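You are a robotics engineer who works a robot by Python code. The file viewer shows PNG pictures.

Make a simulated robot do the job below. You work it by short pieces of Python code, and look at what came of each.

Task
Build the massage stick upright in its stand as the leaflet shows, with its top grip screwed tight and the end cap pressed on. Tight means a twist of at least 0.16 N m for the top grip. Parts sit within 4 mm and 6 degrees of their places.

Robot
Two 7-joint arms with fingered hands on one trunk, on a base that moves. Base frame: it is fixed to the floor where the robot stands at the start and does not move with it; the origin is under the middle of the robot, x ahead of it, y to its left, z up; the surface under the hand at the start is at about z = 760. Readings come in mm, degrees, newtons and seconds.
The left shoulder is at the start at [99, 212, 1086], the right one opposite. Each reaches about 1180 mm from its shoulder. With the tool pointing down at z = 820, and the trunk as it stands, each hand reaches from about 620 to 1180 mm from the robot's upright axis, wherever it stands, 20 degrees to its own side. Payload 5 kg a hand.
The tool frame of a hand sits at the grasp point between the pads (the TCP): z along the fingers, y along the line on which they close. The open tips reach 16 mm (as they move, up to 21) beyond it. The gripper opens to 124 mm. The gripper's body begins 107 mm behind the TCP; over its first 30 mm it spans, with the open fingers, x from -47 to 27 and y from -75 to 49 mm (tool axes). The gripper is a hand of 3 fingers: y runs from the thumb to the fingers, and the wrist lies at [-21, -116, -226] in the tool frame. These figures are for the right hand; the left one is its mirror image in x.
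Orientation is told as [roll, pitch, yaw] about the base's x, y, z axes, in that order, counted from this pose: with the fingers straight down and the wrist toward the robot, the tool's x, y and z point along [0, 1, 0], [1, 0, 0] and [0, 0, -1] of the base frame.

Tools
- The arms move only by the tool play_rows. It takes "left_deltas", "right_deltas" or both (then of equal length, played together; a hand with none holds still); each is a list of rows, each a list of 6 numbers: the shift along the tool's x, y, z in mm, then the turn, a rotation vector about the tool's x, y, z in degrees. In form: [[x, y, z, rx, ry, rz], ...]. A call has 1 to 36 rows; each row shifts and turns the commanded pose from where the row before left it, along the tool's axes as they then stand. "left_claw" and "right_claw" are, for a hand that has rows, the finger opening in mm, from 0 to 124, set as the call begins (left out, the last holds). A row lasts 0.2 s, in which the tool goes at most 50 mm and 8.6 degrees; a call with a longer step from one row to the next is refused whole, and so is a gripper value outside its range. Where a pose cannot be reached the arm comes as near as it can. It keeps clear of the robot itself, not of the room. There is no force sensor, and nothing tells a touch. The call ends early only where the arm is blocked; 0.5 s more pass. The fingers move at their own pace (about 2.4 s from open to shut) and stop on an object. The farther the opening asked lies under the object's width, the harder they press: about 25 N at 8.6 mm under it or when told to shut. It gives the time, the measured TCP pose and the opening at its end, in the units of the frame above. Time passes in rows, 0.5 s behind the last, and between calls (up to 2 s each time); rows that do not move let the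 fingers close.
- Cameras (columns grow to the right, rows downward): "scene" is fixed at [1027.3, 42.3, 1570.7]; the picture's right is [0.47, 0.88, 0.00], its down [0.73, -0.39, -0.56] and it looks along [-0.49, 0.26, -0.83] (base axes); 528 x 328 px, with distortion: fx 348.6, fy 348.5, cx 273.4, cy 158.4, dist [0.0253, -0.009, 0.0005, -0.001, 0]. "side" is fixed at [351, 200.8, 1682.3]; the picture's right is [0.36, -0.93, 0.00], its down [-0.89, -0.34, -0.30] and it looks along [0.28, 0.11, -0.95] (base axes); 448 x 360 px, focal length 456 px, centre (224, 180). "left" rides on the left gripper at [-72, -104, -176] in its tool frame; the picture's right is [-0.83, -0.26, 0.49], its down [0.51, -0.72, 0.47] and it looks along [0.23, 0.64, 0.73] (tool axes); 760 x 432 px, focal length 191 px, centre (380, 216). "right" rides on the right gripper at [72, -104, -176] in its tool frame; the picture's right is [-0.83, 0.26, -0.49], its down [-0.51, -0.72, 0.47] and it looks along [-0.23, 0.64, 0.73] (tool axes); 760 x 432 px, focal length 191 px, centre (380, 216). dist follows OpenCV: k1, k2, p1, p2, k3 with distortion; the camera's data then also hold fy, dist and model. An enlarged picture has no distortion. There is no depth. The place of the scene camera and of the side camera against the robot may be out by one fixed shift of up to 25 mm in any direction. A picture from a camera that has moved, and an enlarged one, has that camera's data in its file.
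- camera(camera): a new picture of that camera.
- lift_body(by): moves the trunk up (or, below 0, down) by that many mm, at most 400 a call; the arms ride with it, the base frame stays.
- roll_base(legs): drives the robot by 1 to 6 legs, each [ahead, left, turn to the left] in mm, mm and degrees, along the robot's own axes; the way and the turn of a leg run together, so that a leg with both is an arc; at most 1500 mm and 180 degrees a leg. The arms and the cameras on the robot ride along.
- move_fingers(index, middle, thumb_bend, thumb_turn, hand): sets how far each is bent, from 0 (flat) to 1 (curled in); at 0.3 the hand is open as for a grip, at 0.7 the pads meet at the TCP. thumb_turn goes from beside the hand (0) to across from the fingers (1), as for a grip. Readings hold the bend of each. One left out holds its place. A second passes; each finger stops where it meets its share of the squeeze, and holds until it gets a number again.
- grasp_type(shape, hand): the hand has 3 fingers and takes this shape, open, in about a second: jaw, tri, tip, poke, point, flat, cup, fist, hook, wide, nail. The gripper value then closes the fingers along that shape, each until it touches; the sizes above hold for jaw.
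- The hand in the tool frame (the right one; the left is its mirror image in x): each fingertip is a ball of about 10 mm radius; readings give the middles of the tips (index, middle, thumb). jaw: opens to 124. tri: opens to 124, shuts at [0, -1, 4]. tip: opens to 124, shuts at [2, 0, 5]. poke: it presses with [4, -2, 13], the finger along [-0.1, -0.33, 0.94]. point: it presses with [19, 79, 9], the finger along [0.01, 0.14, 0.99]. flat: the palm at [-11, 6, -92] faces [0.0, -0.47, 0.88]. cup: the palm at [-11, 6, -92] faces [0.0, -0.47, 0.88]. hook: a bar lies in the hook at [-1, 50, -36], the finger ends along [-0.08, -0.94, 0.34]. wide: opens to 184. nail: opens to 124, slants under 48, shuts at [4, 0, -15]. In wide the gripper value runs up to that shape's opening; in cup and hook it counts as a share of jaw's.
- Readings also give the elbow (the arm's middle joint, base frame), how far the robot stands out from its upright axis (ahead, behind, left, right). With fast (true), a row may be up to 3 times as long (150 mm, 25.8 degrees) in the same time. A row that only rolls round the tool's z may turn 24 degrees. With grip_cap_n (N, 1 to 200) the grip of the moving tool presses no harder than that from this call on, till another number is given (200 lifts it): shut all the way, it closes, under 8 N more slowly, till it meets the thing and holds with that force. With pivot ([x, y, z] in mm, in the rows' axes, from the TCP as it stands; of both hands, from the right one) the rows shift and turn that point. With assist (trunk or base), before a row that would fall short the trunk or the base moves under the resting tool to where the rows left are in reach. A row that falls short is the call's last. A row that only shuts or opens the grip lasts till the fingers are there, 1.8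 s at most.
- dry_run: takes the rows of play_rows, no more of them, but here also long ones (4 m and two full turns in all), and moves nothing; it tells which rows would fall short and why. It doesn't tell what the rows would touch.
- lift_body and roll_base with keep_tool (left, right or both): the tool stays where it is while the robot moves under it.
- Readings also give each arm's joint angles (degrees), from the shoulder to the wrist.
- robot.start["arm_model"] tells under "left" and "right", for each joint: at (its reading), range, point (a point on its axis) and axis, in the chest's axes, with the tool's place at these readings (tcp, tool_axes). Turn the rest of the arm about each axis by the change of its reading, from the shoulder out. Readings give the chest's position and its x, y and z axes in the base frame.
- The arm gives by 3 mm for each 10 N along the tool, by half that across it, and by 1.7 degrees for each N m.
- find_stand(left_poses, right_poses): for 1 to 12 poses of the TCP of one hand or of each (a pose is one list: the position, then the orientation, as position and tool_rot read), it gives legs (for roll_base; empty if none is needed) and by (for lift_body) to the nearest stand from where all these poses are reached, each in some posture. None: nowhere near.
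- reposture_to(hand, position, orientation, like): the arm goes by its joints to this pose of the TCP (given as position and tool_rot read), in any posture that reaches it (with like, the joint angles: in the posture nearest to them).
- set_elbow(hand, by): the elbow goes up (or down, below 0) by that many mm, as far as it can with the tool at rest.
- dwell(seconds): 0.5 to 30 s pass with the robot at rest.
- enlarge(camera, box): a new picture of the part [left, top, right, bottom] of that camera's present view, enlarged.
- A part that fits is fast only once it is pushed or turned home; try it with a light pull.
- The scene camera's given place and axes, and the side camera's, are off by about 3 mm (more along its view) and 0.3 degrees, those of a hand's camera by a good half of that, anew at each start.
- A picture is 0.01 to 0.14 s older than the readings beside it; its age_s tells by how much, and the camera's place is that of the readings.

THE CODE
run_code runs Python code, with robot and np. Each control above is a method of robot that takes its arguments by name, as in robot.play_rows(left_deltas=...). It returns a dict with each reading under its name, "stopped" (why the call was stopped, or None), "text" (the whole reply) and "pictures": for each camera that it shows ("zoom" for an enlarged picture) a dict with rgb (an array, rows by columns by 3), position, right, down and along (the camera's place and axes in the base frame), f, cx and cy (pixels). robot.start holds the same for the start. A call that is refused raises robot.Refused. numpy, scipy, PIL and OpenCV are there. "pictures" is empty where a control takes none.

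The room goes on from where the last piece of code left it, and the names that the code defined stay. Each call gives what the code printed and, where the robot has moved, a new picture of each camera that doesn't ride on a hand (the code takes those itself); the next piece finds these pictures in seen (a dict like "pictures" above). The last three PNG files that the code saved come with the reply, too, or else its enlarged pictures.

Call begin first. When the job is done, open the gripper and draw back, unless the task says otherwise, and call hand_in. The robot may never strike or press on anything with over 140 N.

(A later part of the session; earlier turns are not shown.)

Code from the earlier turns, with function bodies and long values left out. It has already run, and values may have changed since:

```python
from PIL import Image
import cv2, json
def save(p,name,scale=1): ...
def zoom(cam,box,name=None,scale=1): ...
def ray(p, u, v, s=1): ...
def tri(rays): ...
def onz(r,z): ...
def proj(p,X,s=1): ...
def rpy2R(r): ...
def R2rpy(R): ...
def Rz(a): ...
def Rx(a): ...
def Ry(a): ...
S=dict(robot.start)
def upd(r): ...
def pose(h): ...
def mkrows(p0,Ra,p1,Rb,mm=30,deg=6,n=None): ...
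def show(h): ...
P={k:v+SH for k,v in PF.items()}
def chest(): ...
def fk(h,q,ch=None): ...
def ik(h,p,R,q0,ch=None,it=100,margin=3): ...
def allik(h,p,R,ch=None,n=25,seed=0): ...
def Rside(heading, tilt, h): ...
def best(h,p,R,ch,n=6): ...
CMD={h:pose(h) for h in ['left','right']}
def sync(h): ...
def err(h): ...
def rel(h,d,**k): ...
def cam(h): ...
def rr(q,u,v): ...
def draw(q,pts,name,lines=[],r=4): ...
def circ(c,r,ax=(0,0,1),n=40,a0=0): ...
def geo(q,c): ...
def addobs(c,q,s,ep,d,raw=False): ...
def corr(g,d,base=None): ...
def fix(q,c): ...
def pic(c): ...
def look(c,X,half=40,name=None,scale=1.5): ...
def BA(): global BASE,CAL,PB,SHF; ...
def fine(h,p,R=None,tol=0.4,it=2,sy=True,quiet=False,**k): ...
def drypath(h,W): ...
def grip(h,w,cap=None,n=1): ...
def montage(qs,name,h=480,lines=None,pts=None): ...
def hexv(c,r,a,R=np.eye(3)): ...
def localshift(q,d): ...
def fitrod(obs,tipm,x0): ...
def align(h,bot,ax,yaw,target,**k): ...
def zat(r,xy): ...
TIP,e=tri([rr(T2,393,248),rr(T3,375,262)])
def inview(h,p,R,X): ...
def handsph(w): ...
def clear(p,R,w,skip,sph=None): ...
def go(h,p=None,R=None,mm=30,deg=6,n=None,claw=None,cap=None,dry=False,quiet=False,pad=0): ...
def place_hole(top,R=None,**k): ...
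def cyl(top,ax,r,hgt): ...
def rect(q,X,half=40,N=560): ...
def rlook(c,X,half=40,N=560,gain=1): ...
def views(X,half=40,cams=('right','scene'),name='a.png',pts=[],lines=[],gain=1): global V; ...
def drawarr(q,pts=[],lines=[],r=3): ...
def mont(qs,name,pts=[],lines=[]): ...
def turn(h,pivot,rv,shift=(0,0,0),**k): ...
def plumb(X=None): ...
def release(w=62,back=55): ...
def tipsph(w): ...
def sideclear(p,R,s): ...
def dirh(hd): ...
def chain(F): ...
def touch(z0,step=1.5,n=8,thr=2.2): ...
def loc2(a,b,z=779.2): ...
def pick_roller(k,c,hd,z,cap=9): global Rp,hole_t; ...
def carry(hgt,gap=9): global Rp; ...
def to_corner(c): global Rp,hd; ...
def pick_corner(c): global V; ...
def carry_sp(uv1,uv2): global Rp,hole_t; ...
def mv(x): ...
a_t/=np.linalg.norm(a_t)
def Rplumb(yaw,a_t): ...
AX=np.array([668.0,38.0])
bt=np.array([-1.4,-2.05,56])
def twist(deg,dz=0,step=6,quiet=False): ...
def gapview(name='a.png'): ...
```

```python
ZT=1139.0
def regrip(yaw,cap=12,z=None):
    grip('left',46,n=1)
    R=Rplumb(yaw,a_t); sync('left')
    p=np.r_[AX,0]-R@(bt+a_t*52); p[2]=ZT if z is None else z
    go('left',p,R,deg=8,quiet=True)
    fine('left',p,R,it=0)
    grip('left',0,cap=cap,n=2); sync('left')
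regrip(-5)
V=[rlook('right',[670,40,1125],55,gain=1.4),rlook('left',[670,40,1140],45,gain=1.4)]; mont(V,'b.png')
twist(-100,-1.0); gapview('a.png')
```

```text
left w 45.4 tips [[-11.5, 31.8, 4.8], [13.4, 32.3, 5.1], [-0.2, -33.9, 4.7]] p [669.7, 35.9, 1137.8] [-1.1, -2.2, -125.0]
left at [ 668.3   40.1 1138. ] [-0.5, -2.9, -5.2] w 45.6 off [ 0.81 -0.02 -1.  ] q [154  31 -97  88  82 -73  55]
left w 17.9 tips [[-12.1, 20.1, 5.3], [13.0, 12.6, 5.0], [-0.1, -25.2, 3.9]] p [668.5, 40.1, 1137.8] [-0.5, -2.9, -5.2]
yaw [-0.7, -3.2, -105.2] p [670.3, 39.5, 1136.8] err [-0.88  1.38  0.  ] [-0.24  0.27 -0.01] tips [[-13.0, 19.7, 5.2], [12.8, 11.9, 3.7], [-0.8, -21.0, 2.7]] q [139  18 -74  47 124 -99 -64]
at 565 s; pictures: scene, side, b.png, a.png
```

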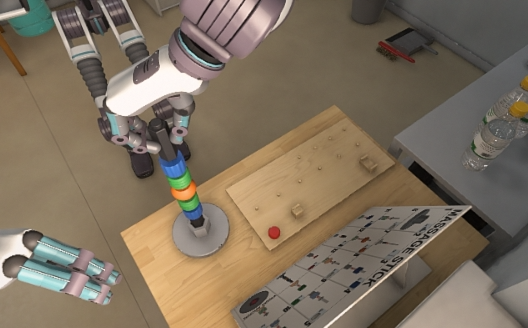

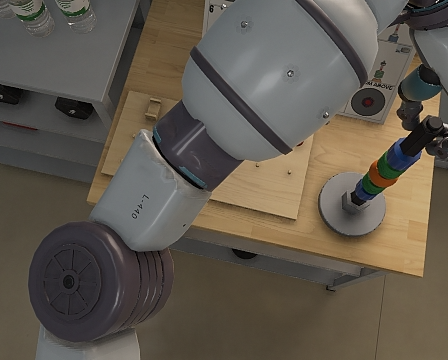

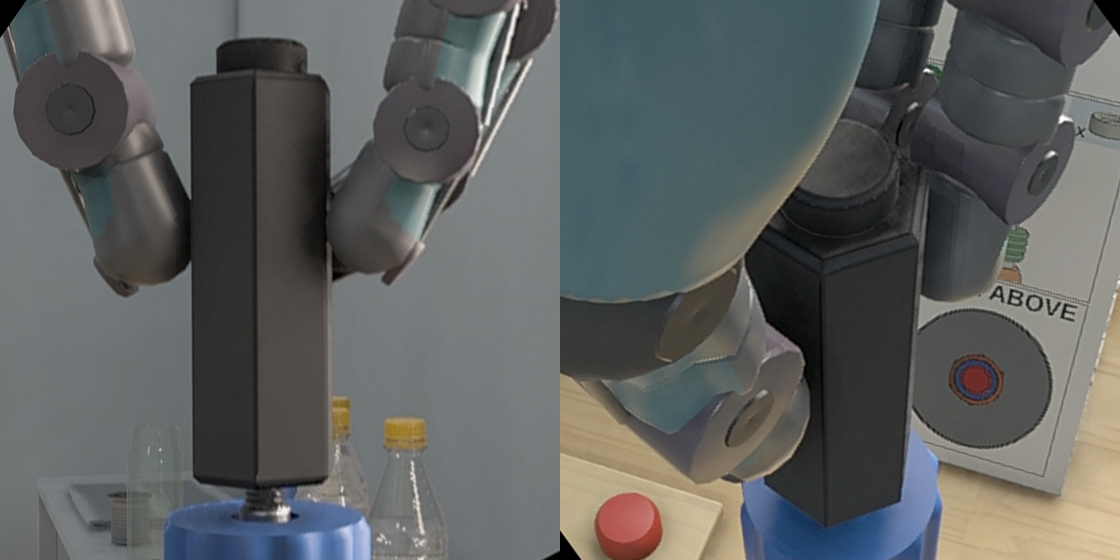

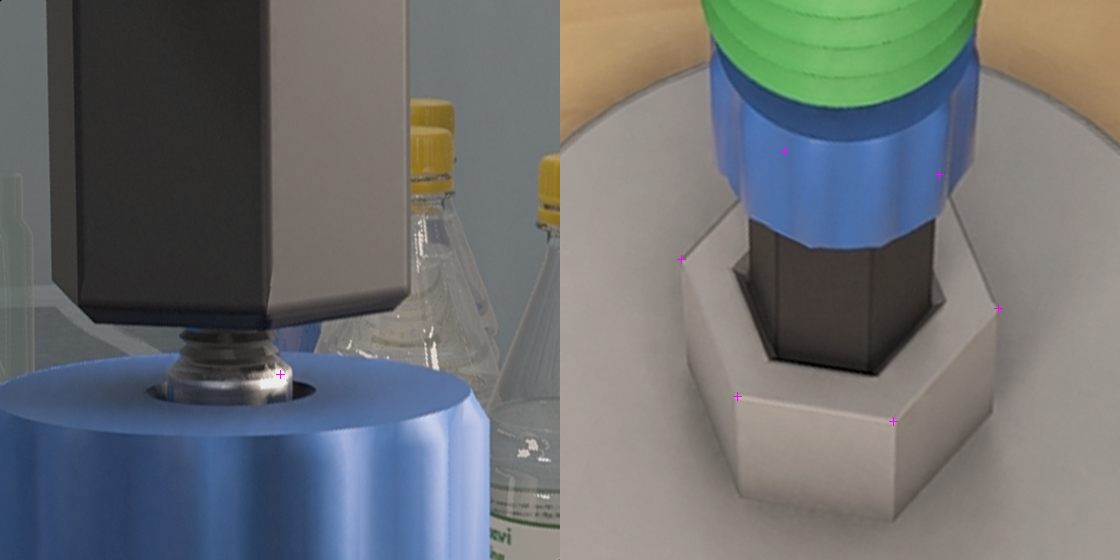

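```python
def tcpxy(yaw): 
    t=(15-yaw)/120; return np.array([666.0,38.8])*(1-t)+np.array([669.8,38.3])*t
def regrip(yaw,cap=12,z=None,opened=False):
    if not opened: grip('left',46,n=1)
    R=Rplumb(yaw,a_t); sync('left'); p=np.r_[tcpxy(yaw),ZT if z is None else z]
    go('left',p,R,deg=8,quiet=True); fine('left',p,R,it=0,quiet=True)
    grip('left',0,cap=cap,n=7); sync('left')
def stroke(y0,y1,press=1.5,dz=-0.5,deg=6):
    p,R=CMD['left']; go('left',p-[0,0,press],quiet=True)
    p,R=CMD['left']; go('left',p+np.r_[tcpxy(y1)-tcpxy(y0),dz],Rz(y1-y0)@R,deg=deg,quiet=True)
    e=err('left'); print('yaw',S['left_tool_rot'],'p',S['left_position'],'err',e[0],e[1],'tips',S['left_fingertips'],'q',np.round(S['left_joint angles']).astype(int))
grip('left',46,n=1); a=rlook('right',[670,40,1088],22,gain=1.4)
regrip(15,opened=True); stroke(15,-105)
grip('left',46,n=1); b=rlook('right',[670,40,1088],22,gain=1.4); d=rlook('scene',[670,40,820],45,gain=1.2)
Image.fromarray(np.concatenate([drawarr(a),drawarr(b),drawarr(d,[P['h%d'%i] for i in range(1,7)])],1)).save('a.png')
```

```text
left w 46.0 tips [[-11.6, 32.9, 5.2], [12.3, 32.4, 3.9], [-0.1, -34.4, 2.9]] p [670.0, 39.3, 1135.8] [-0.7, -2.9, -105.1]
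left w 18.7 tips [[-13.0, 18.9, 4.5], [11.6, 13.9, 3.8], [-0.7, -22.4, 2.9]] p [665.2, 39.1, 1139.8] [-0.7, -2.9, 14.8]
yaw [-0.3, -3.2, -105.4] p [670.5, 37.9, 1138.6] err [ 1.5 -0.7  0.8] [-0.39 -0.31 -0.18] tips [[-12.1, 19.3, 5.0], [13.3, 12.6, 4.3], [-0.2, -20.9, 2.7]] q [ 136   17  -68   47  120 -100  -63]
left w 45.2 tips [[-12.2, 33.2, 4.4], [12.4, 33.1, 5.3], [0.2, -33.4, 5.1]] p [670.5, 38.3, 1138.6] [-0.4, -2.9, -105.3]
at 580 s; pictures: scene, side, a.png
```

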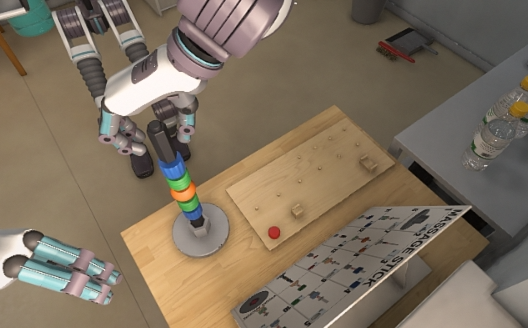

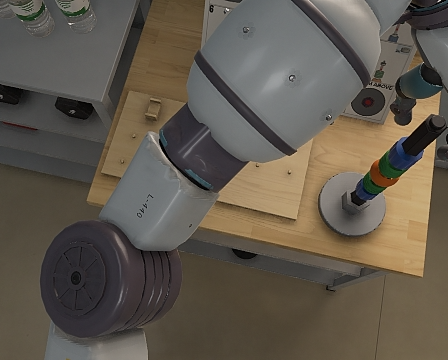

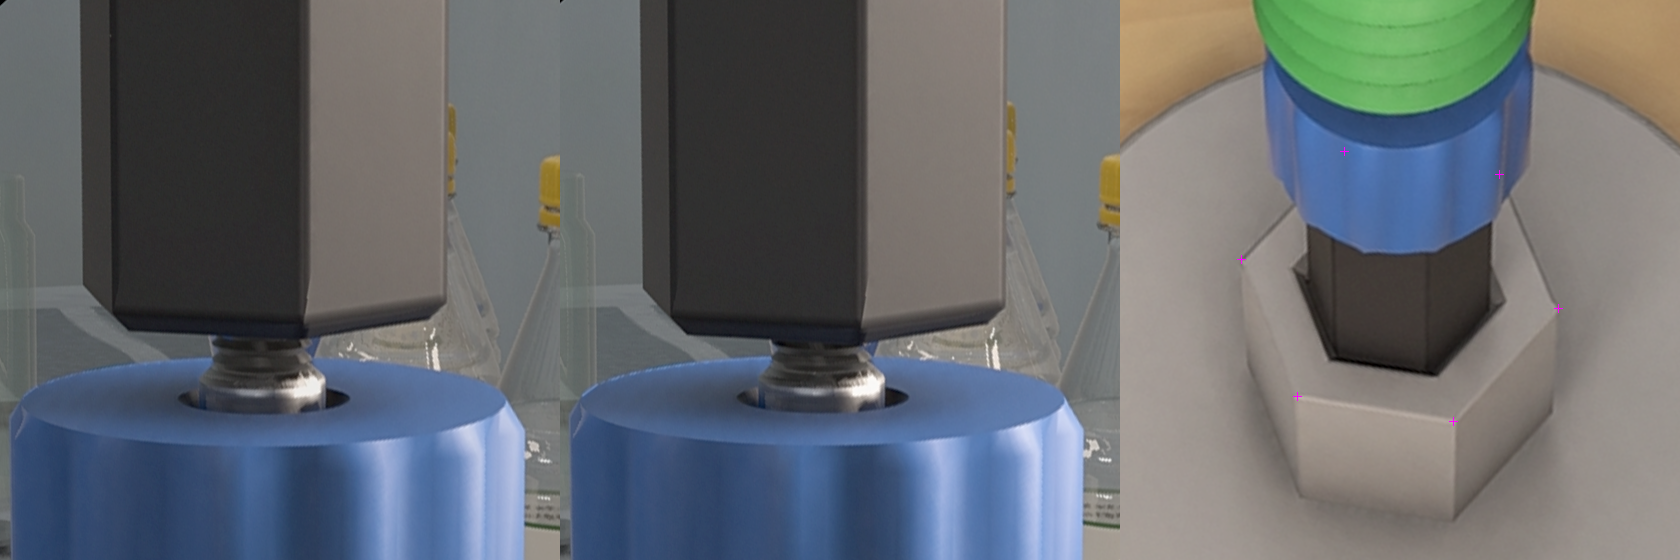

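```python
SBOX=None
def standpic():
    global SBOX
    if SBOX is None:
        uv=proj(pic('scene'),[670,40,800]); SBOX=[int(uv[0]-44),int(uv[1]-27),int(uv[0]+44),int(uv[1]+28)]
    q=fix(robot.enlarge(camera='scene',box=SBOX)['pictures']['zoom'],'scene')
    return rect(q,[670,40,820],45)
def edges(v):
    g=cv2.GaussianBlur(v['rgb'].astype(np.float32).mean(2),(0,0),1.5); out=[]
    for u0,(a,b) in [(334,(440,500)),(179,(420,480))]:
        pr=np.abs(np.gradient(g[a:b,u0-35:u0+36].mean(0))); i=int(np.argmax(pr[3:-3]))+3; w=pr[i-3:i+4]
        out.append(u0-35+(w*np.arange(i-3,i+4)).sum()/w.sum())
    return np.array(out)
E0=edges(standpic()); print(E0,edges(standpic()))
def strokes(n,y0=15,y1=-105,step=10,cap=12):
    global ZT
    for s in range(n):
        regrip(y0,cap=cap,opened=True)
        p,R=CMD['left']; go('left',p-[0,0,1.5],quiet=True); log=[]
        y=y0
        while y>y1+1e-6:
            p,R=CMD['left']; go('left',p+np.r_[tcpxy(y-step)-tcpxy(y),-1.25*step/360],Rz(-step)@R,deg=5,quiet=True); y-=step
            de=edges(standpic())-E0; log.append((round(float(err('left')[1][2]),1),round(float(de.mean()/2.7),1)))
            if abs(de.mean())>2.7: print('stand moved',de,'at yaw',y,log); return False
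        print('stroke',s,log,S['left_fingertips']); grip('left',46,n=1); ZT-=0.4
    return True
ok=strokes(3)
b=rlook('right',[670,40,1088],22,gain=1.4); Image.fromarray(np.concatenate([drawarr(b),drawarr(standpic(),[P['h%d'%i] for i in range(1,7)])],1)).save('a.png')
```

```text
[333.79 176.89] [333.77 176.89]
left w 19.4 tips [[-12.1, 19.3, 5.4], [12.0, 15.9, 4.0], [0.4, -21.2, 3.0]] p [666.9, 38.4, 1137.9] [-0.5, -2.6, 15.2]
stroke 0 [(0.0, -0.0), (0.1, 0.0), (0.2, 0.0), (0.1, 0.0), (0.3, 0.0), (0.0, 0.0), (0.1, 0.0), (-0.2, 0.0), (-0.1, 0.0), (-0.0, -0.0), (0.0, 0.0), (-0.0, -0.0)] [[-11.8, 18.5, 4.7], [12.9, 15.4, 3.7], [0.3, -21.0, 2.8]]
left w 45.5 tips [[-13.6, 31.5, 4.4], [12.7, 33.0, 4.6], [0.4, -34.1, 4.0]] p [669.7, 37.1, 1137.0] [-0.6, -2.5, -104.6]
left w 16.8 tips [[-12.2, 19.8, 5.5], [11.9, 15.4, 3.8], [0.2, -21.2, 3.5]] p [666.6, 39.4, 1138.8] [-0.7, -3.1, 15.1]
stroke 1 [(-0.3, -0.0), (-0.1, -0.0), (-0.1, 0.0), (0.0, -0.0), (-0.1, 0.0), (-0.3, -0.0), (-0.0, 0.0), (-0.3, -0.0), (-0.1, -0.0), (-0.3, -0.0), (-0.4, -0.0), (-0.2, -0.0)] [[-13.4, 17.8, 6.0], [12.6, 13.4, 3.7], [0.8, -21.3, 2.7]]
left w 45.1 tips [[-12.1, 31.5, 4.7], [12.8, 32.4, 5.3], [-0.5, -33.6, 2.7]] p [671.7, 38.9, 1136.8] [-0.7, -3.2, -105.0]
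left w 18.6 tips [[-11.7, 16.6, 4.1], [12.1, 13.3, 5.0], [-0.1, -23.6, 3.3]] p [667.1, 39.0, 1139.4] [-0.4, -2.9, 15.0]
stroke 2 [(-0.4, 0.0), (-0.4, -0.0), (-0.3, -0.0), (-0.2, -0.0), (-0.2, -0.0), (-0.3, 0.0), (-0.1, -0.0), (-0.4, -0.0), (-0.1, -0.0), (-0.2, -0.0), (-0.5, -0.1), (-0.0, -0.0)] [[-12.4, 16.2, 4.0], [12.0, 12.5, 4.4], [0.4, -22.5, 2.9]]
left w 44.5 tips [[-12.1, 32.6, 4.6], [12.0, 33.1, 5.0], [-0.7, -34.1, 3.8]] p [669.8, 38.6, 1136.8] [-0.4, -3.3, -105.1]
at 643 s; pictures: scene, side, a.png
```

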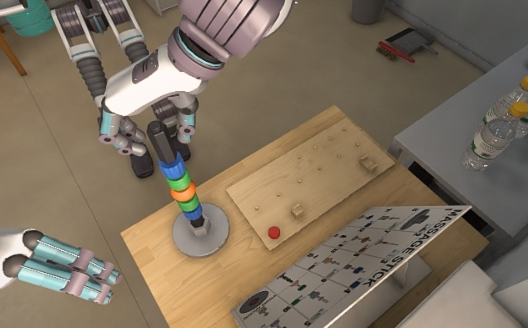

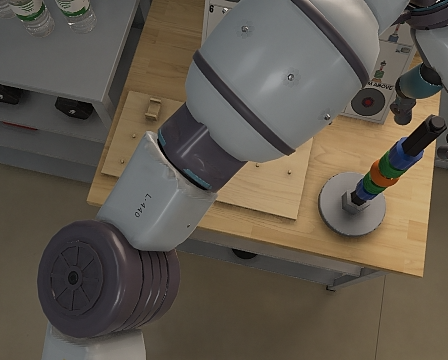

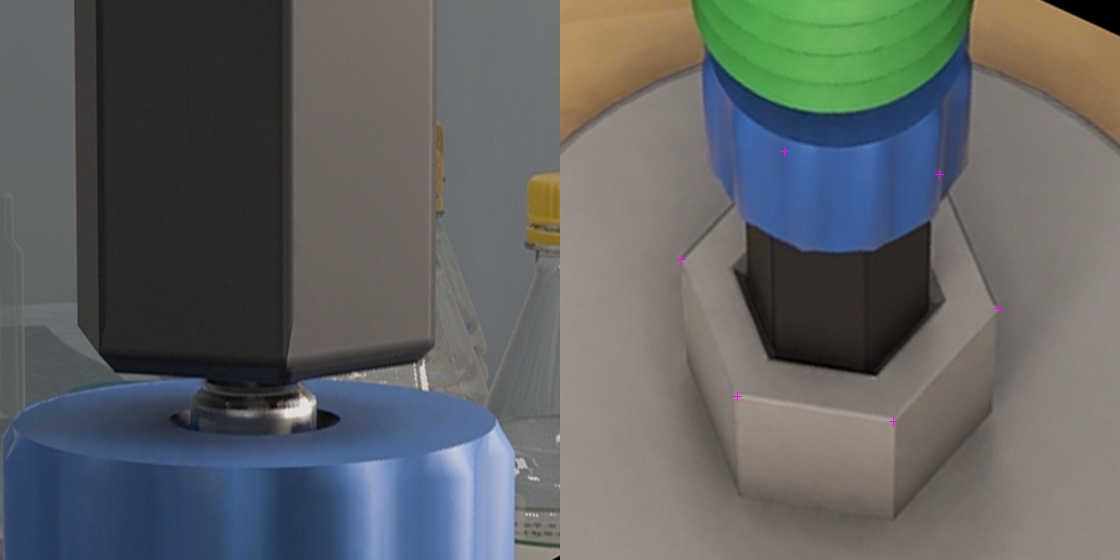

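```python
import datetime; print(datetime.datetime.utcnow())
ok=strokes(4)
b=rlook('right',[670,40,1088],22,gain=1.4); Image.fromarray(np.concatenate([drawarr(b),drawarr(standpic(),[P['h%d'%i] for i in range(1,7)])],1)).save('a.png'); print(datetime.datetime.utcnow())
```

```text
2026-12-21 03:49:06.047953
left w 15.5 tips [[-12.9, 20.0, 5.2], [11.2, 16.3, 4.5], [-0.3, -19.8, 3.4]] p [666.7, 39.9, 1138.1] [-0.8, -2.3, 15.0]
stroke 0 [(0.0, -0.0), (-0.2, -0.0), (0.0, -0.0), (-0.2, -0.0), (0.1, -0.0), (-0.3, -0.0), (0.0, -0.0), (0.1, -0.0), (-0.3, -0.0), (-0.3, -0.0), (-0.2, -0.0), (-0.3, -0.0)] [[-11.3, 19.8, 4.7], [12.2, 16.1, 4.5], [-0.4, -19.2, 3.6]]
left w 43.9 tips [[-12.3, 33.3, 5.5], [13.0, 32.7, 5.3], [1.0, -33.3, 3.6]] p [670.6, 38.3, 1136.2] [-0.7, -2.2, -105.2]
left w 15.5 tips [[-13.1, 19.1, 6.0], [12.8, 13.5, 3.9], [-0.4, -21.0, 3.4]] p [667.4, 39.1, 1137.0] [-0.5, -2.6, 14.9]
stroke 1 [(0.0, -0.1), (-0.1, -0.0), (-0.2, -0.0), (0.0, -0.0), (-0.3, -0.0), (-0.2, -0.0), (-0.0, -0.0), (-0.3, -0.0), (0.1, -0.0), (-0.2, -0.0), (-0.0, -0.1), (0.1, -0.0)] [[-12.6, 19.9, 4.5], [13.5, 14.4, 5.0], [0.2, -20.7, 4.5]]
left w 43.7 tips [[-12.9, 32.8, 5.1], [13.0, 31.9, 5.3], [0.3, -33.6, 4.4]] p [670.2, 39.2, 1138.0] [-0.5, -2.5, -105.0]
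left w 18.5 tips [[-13.0, 21.1, 4.5], [12.6, 16.4, 5.2], [0.2, -18.0, 3.4]] p [666.2, 38.7, 1137.7] [-0.7, -2.9, 14.8]
stroke 2 [(0.5, 0.0), (0.2, -0.0), (0.3, -0.0), (0.3, -0.0), (0.3, -0.0), (0.3, -0.0), (-0.2, -0.0), (0.2, -0.0), (0.3, -0.0), (0.3, -0.1), (-0.0, -0.1), (-0.0, -0.1)] [[-12.5, 22.5, 4.8], [13.2, 17.3, 4.4], [0.1, -17.9, 3.1]]
left w 47.2 tips [[-12.5, 33.3, 4.8], [12.8, 33.3, 5.3], [0.8, -34.4, 4.2]] p [671.1, 38.9, 1136.2] [-0.9, -3.0, -105.2]
left w 19.1 tips [[-11.7, 21.2, 5.0], [11.4, 17.5, 4.9], [0.2, -18.8, 3.1]] p [665.0, 38.5, 1136.5] [-0.3, -2.9, 15.0]
stroke 3 [(-0.0, -0.0), (0.1, -0.1), (0.1, -0.1), (0.2, -0.1), (0.4, -0.0), (-0.1, -0.1), (-0.0, -0.1), (0.4, -0.1), (0.3, -0.1), (-0.0, -0.1), (0.2, -0.1), (0.1, -0.0)] [[-12.9, 19.6, 3.9], [13.1, 15.0, 4.0], [0.2, -18.6, 3.1]]
left w 47.0 tips [[-11.6, 33.0, 5.2], [12.0, 32.9, 3.7], [0.2, -34.2, 2.4]] p [670.6, 37.7, 1135.2] [-0.7, -3.0, -104.7]
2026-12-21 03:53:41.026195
at 726 s; pictures: scene, side, a.png
```

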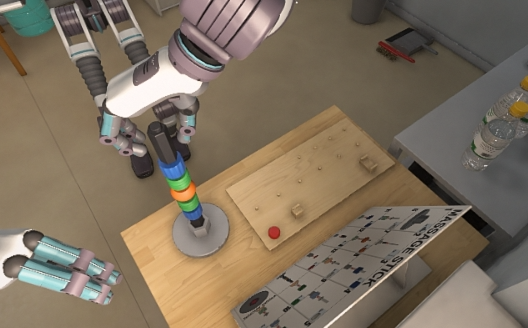

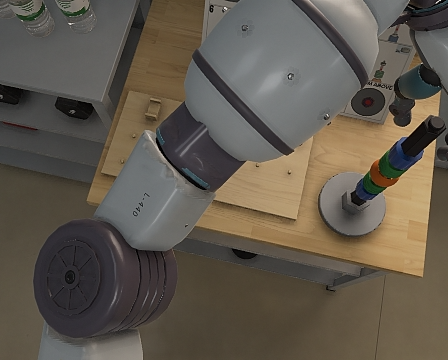

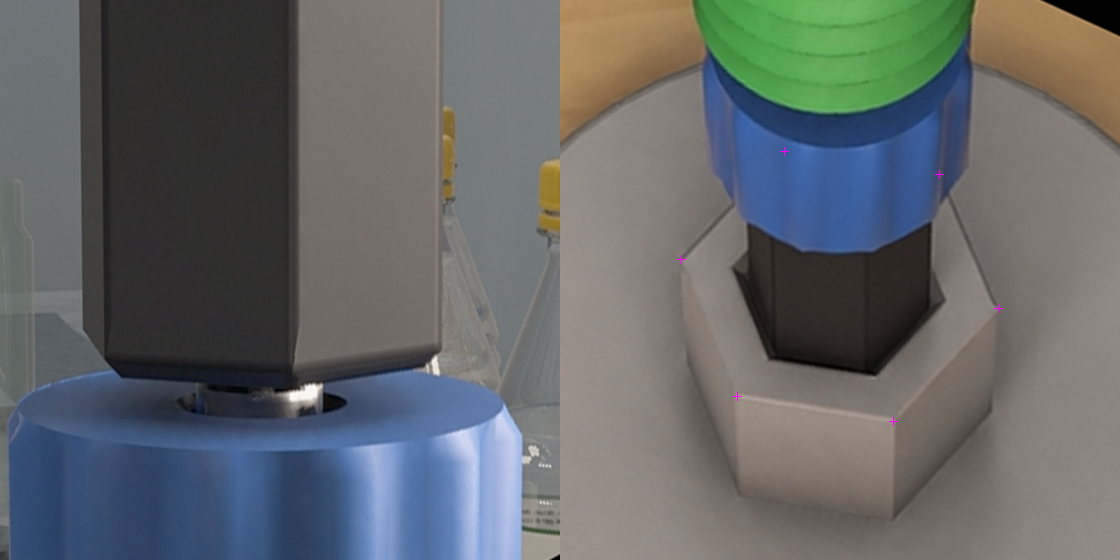

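```python
import inspect
print(pose('left'), pose('right'))
print(S.keys())
```

```text
(array([ 670.6,   37.7, 1135.2]), array([[ 0.97, -0.25, -0.03],
       [-0.25, -0.97, -0.05],
       [-0.01,  0.05, -1.  ]])) (array([ 825.1, -105.1, 1091.7]), array([[-0.77,  0.41,  0.49],
       [ 0.64,  0.49,  0.59],
       [ 0.  ,  0.77, -0.64]]))
dict_keys(['stopped', 'text', 'time_s', 'left_position', 'left_tool_rot', 'left_width', 'left_shape', 'left_bend', 'left_fingertips', 'left_joint angles', 'left_elbow', 'right_position', 'right_tool_rot', 'right_width', 'right_shape', 'right_bend', 'right_fingertips', 'right_joint angles', 'right_elbow', 'trunk travel left (down, up)', 'robot x, y, heading', 'stands out', 'chest position', 'chest axes', 'pictures', 'arm_model', "left joints allow a turn about the tool's z of", "right joints allow a turn about the tool's z of", 'left hand out of reach, approached as far as the arm can', 'right hand out of reach, approached as far as the arm can'])
at 726 s; pictures: none, as the robot has not moved
```

```python
ok=strokes(2); print(ok, ZT); gapview()
```

```text
left w 18.3 tips [[-11.7, 18.9, 4.9], [12.6, 15.5, 4.1], [0.0, -21.3, 2.8]] p [667.0, 37.5, 1137.0] [-0.7, -3.1, 15.5]
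stroke 0 [(-0.4, -0.1), (-0.4, -0.1), (-0.2, -0.1), (-0.5, -0.1), (-0.6, -0.1), (-0.4, -0.1), (-0.3, -0.1), (-0.4, -0.1), (-0.5, -0.1), (-0.4, -0.1), (-0.5, -0.1), (-0.3, -0.1)] [[-12.8, 19.0, 4.0], [12.4, 15.5, 4.3], [0.0, -21.3, 2.8]]
left w 47.6 tips [[-12.5, 33.4, 5.1], [12.2, 33.7, 3.7], [0.7, -34.2, 3.0]] p [669.6, 36.5, 1133.2] [-0.9, -3.4, -104.8]
left w 19.4 tips [[-12.0, 19.9, 6.0], [12.6, 15.4, 4.0], [-0.6, -20.4, 3.4]] p [665.8, 38.0, 1134.7] [-0.6, -2.9, 14.9]
stroke 1 [(0.1, -0.1), (0.1, -0.1), (-0.1, -0.1), (0.2, -0.2), (0.2, -0.1), (-0.2, -0.1), (0.0, -0.1), (0.2, -0.1), (-0.1, -0.2), (0.3, -0.1), (0.6, -0.1), (0.3, -0.2)] [[-12.7, 20.9, 5.1], [12.7, 12.8, 4.3], [-1.6, -20.2, 2.8]]
left w 46.3 tips [[-12.4, 32.3, 4.4], [11.6, 33.1, 4.5], [-0.3, -34.2, 4.4]] p [669.0, 38.1, 1134.2] [-0.4, -2.9, -105.2]
True 1135.3999999999992
at 767 s; pictures: scene, side, a.png
```

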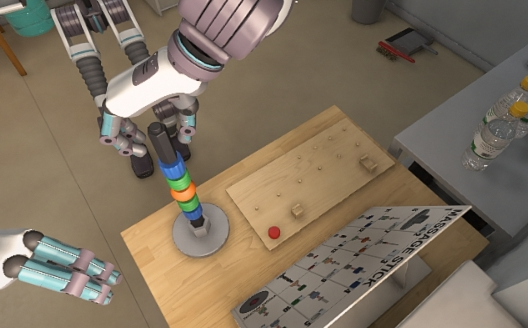

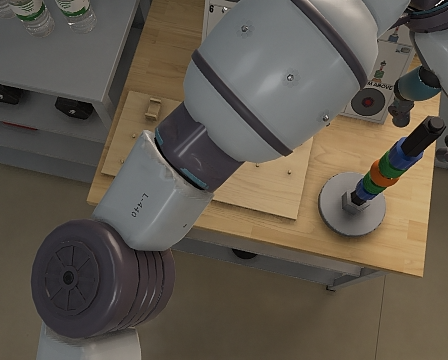

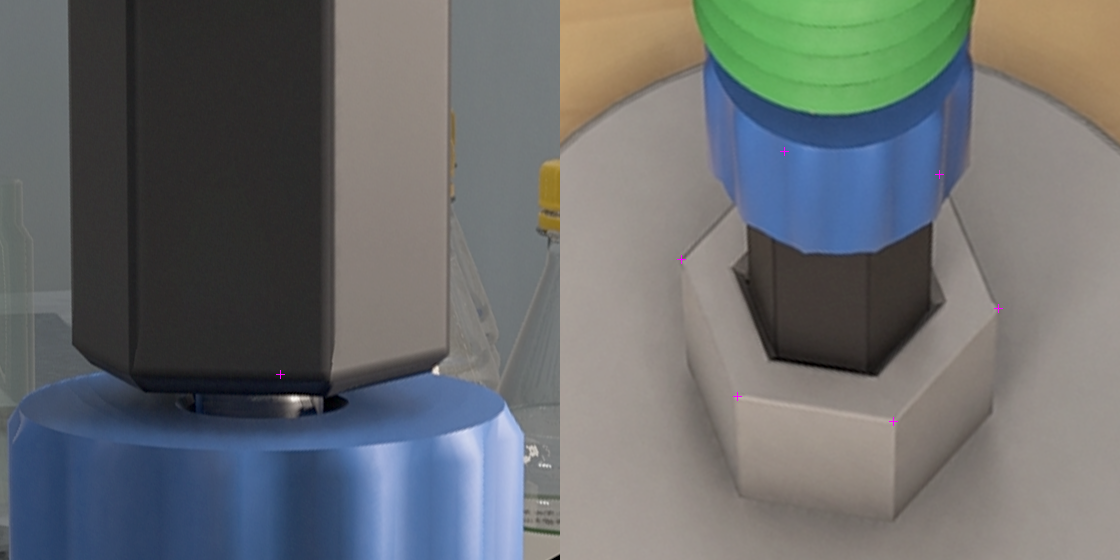

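```python
ok=strokes(1); print(ok, ZT); gapview()
```

```text
left w 16.7 tips [[-12.3, 19.9, 5.4], [13.1, 14.1, 4.5], [-0.3, -19.9, 4.7]] p [665.5, 39.8, 1135.6] [-0.3, -2.5, 15.2]
stand moved [-21.78 -19.69] at yaw -85 [(0.3, -0.2), (0.5, -0.1), (0.5, -0.1), (-0.2, -0.1), (-0.1, -0.2), (0.4, -0.1), (0.1, -0.2), (0.0, -0.2), (0.1, -0.3), (0.2, -7.7)]
False 1135.3999999999992
at 784 s; pictures: scene, side, a.png
```

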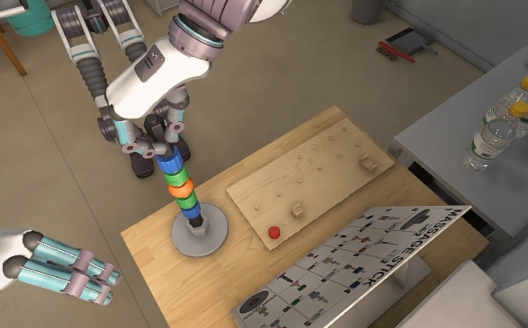

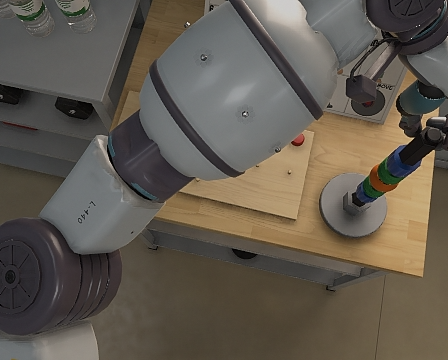

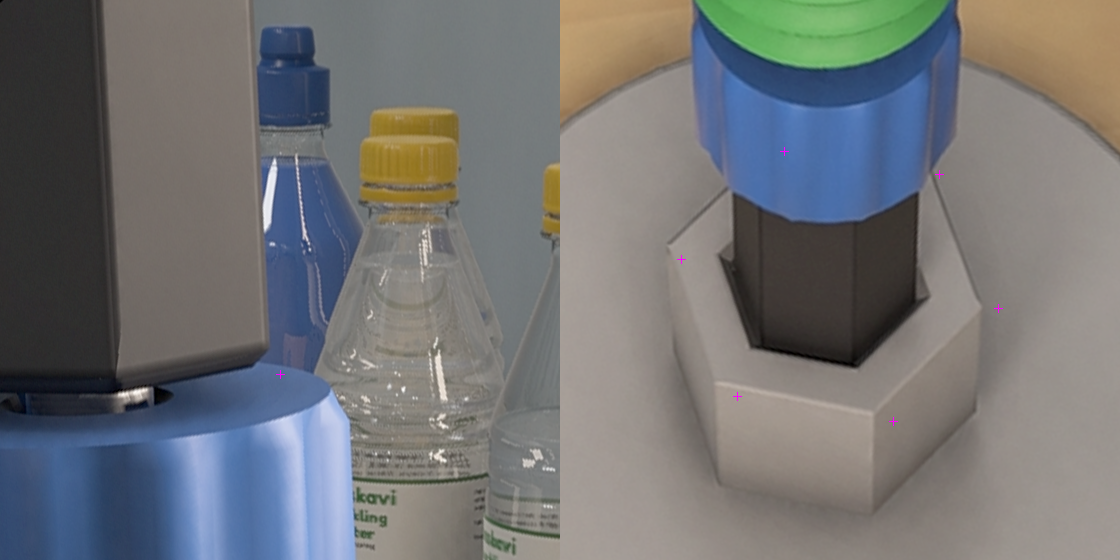

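```python
print(S['left_position'],S['left_tool_rot'],S['left_fingertips'],S['left_width'],err('left'))
a=rlook('right',[665,40,1130],60,gain=1.4); b=rlook('scene',[665,40,1130],60,gain=1.3)
Image.fromarray(np.concatenate([drawarr(a,[[670,40,1080.5],[670,40,1160]]),drawarr(b,[[670,40,1160]])],1)).save('a.png')
ring=[[669.7+70*np.cos(t),39.8+70*np.sin(t),778] for t in np.radians(np.arange(0,360,30))]
a=rlook('side',[670,40,790],95,gain=1.2); b=rlook('scene',[670,40,790],95,gain=1.2)
Image.fromarray(np.concatenate([drawarr(a,ring+[P['h%d'%i] for i in range(1,7)]),drawarr(b,ring+[P['h%d'%i] for i in range(1,7)])],1)).save('b.png')
Image.fromarray(pic('right')['rgb']).save('c.png')
```

```text
[670.9, 37.0, 1135.0] [-0.3, -3.2, -84.6] [[-10.8, 17.7, 5.2], [12.9, 8.4, 2.1], [0.2, -16.0, 3.3]] 12.9 (array([ 2.23, -2.38,  1.25]), array([-0.7 , -0.06,  0.2 ]))
at 784 s; pictures: a.png, b.png, c.png
```

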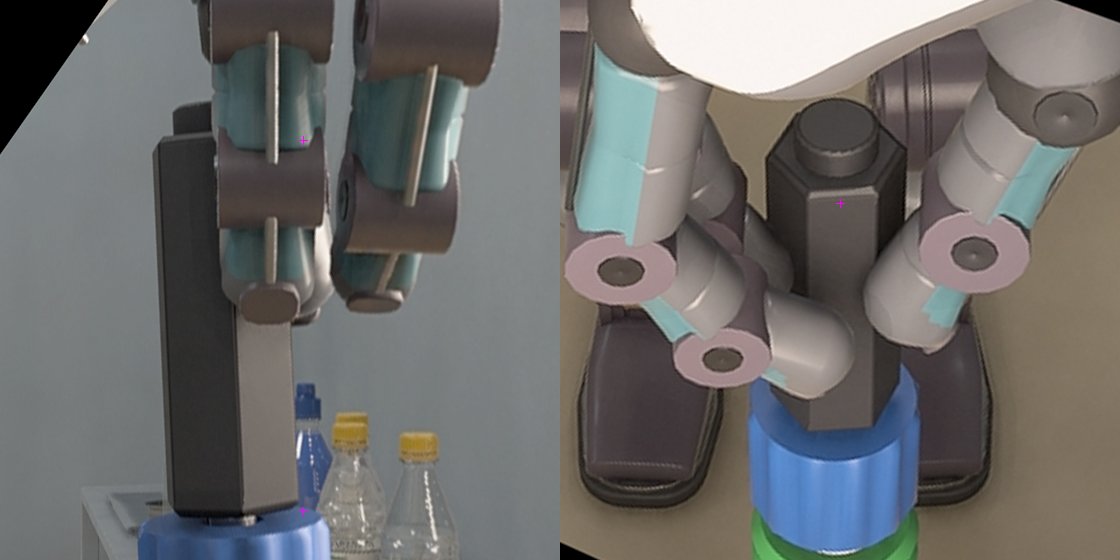

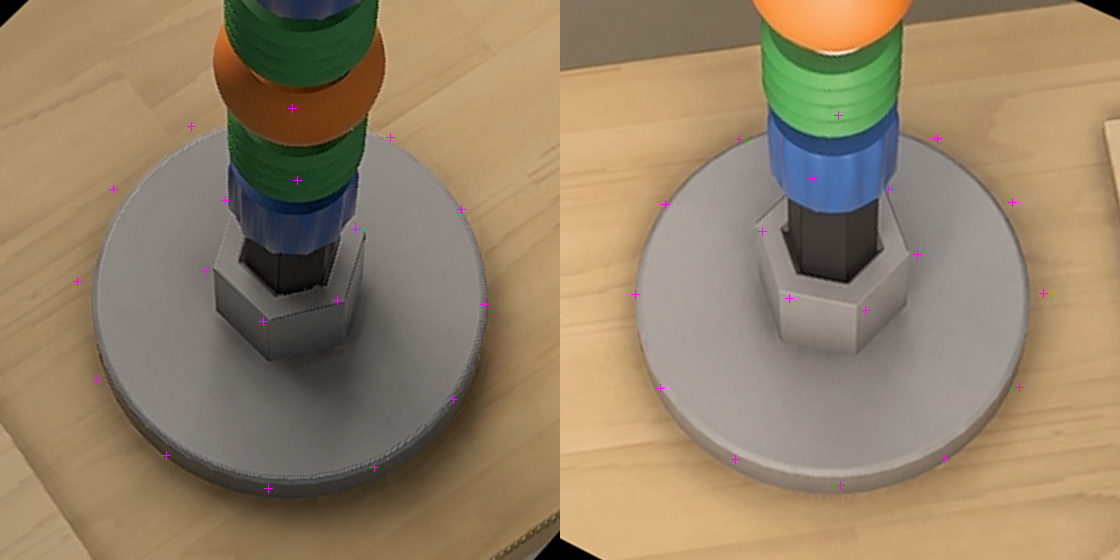

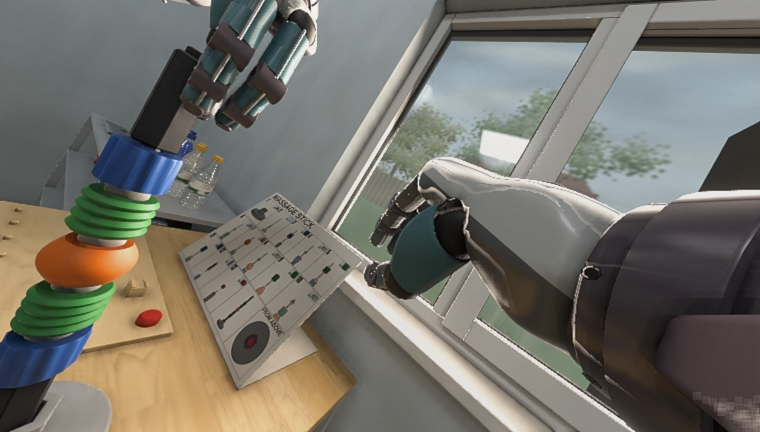

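```python
p,R=CMD['left']; print(p)
go('left',p+[14,1,-2.5],mm=1.5)
print(S['left_fingertips'], edges(standpic())-E0)
a=rlook('right',[665,40,1130],60,gain=1.4); b=rlook('scene',[670,40,820],45,gain=1.2)
Image.fromarray(np.concatenate([drawarr(a,[[670,40,1080.5],[670,40,1160]]),drawarr(b,[P['h%d'%i] for i in range(1,7)])],1)).save('a.png')
```

```text
[ 668.67   39.38 1133.75]
left at [683.7, 38.8, 1133.0] [-0.1, -3.0, -85.1] w 5.0 err [ 1.03 -1.58  1.75] [-0.48 -0.24 -0.29] q [137  24 -73  58 116 -86 -45]
[[-11.0, 10.5, 4.5], [12.8, 7.3, 3.0], [-0.5, -5.3, 1.1]] [-23.78 -21.68]
at 786 s; pictures: scene, side, a.png
```

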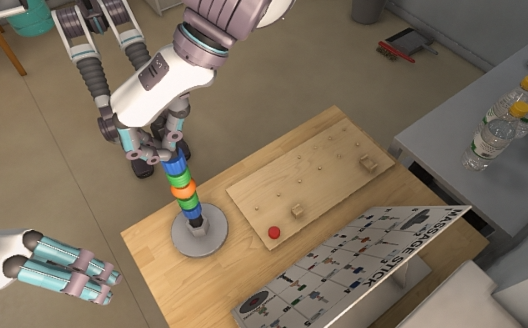

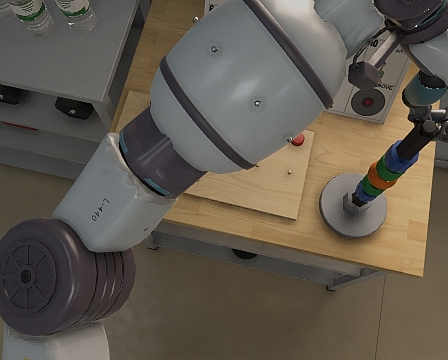

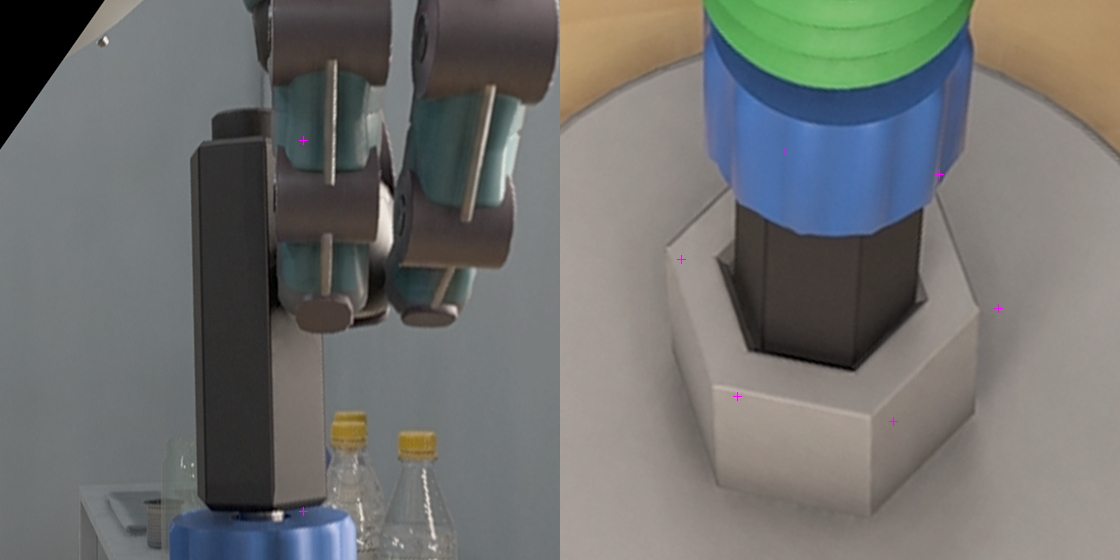

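```python
p,R=CMD['left']
go('left',p+[16,1,0],mm=1.5)
print(S['left_fingertips'], edges(standpic())-E0)
a=rlook('right',[665,40,1130],60,gain=1.4); b=rlook('scene',[670,40,820],45,gain=1.2)
Image.fromarray(np.concatenate([drawarr(a,[[670,40,1080.5],[670,40,1160]]),drawarr(b,[P['h%d'%i] for i in range(1,7)])],1)).save('a.png')
```

```text
left at [700.8, 41.2, 1132.2] [-0.1, -2.7, -85.0] w 0.0 err [ 2.13 -0.18  0.95] [-0.18 -0.22 -0.19] q [137  22 -72  53 116 -87 -47]
[[-12.0, 7.0, 3.5], [12.6, 4.8, 3.7], [0.5, -6.7, 2.5]] [-23.71 -21.6 ]
at 789 s; pictures: scene, side, a.png
```

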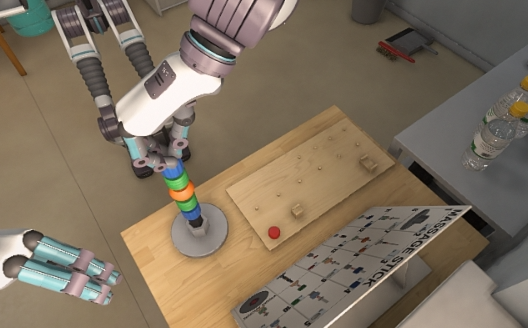

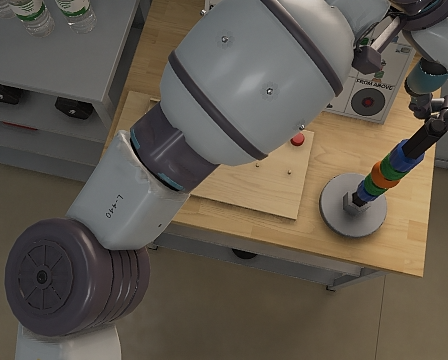

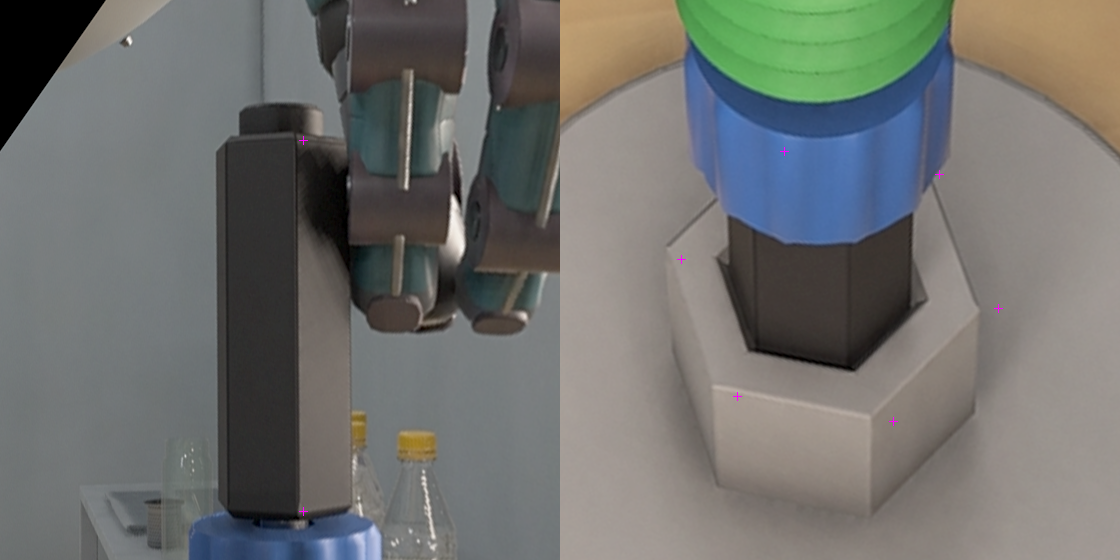

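```python
p,R=CMD['left']
go('left',p+[10,0,0],mm=3,quiet=True)
go('left',p+[10,0,75],mm=12)
gapview('a.png')
views([668,38,1150],30,name='b.png',gain=1.4,pts=[[670,40,1160.5]])
```

```text
left at [708.8, 41.5, 1207.0] [-0.3, -2.6, -85.0] w 0.0 err [0.13 0.12 0.75] [-0.1  -0.01 -0.2 ] q [143  15 -73  40 118 -93 -51]
mm/px 0.10714285714285714
at 792 s; pictures: scene, side, a.png, b.png
```

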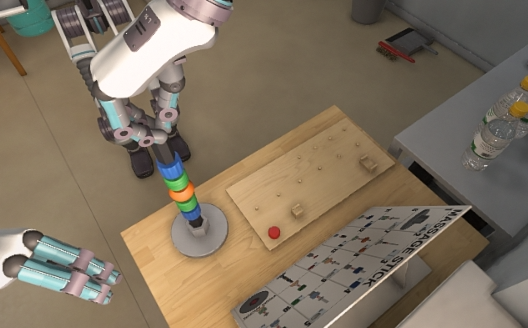

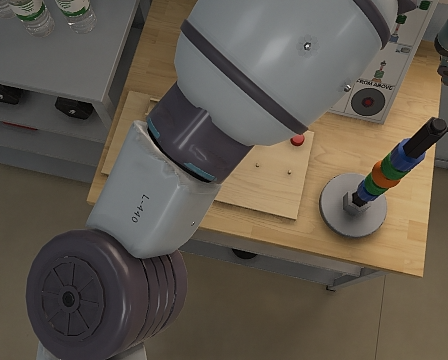

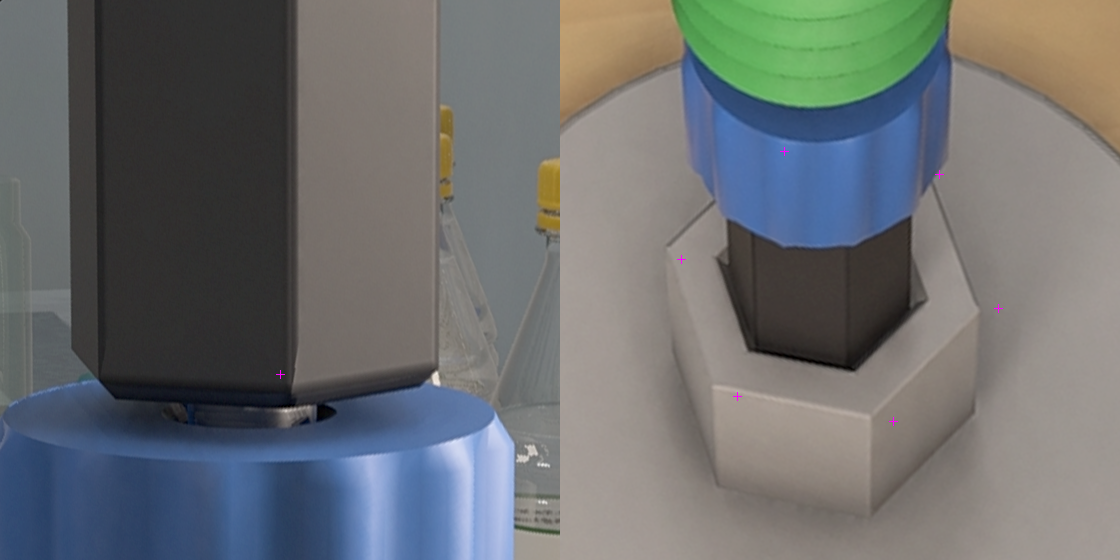

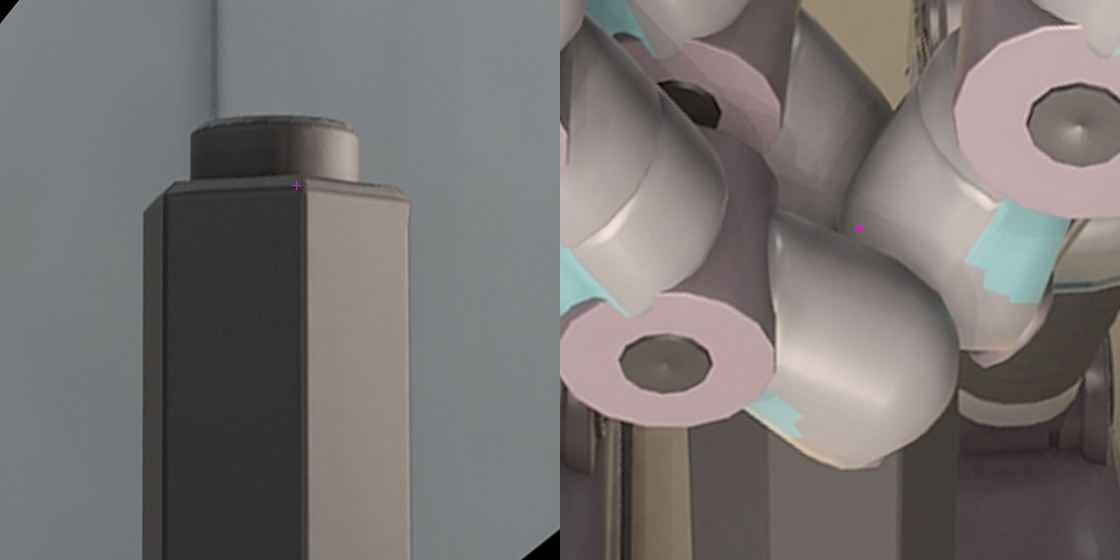

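```python
sync('right'); p,R=CMD['right']; pR_obs=(p.copy(),R.copy())
print(pic('right')['position'])
go('right',p+[0,20,-45],mm=15)
print(pic('right')['position'])
a=rlook('right',[668,34,1080],16,gain=1.5)
Image.fromarray(a['rgb']).resize((1120,1120),Image.BICUBIC).save('a.png')
```

```text
[ 639.91 -211.84 1125.88]
right at [826.6, -84.0, 1047.2] [0.1, -50.0, 50.0] w 20.7 err [ 1.8  0.7 -0.7] [-0.04 -0.05  0.02] q [110  36 -58  72 119 -28 -46]
[ 641.1  -191.94 1079.79]
at 794 s; pictures: scene, side, a.png
```

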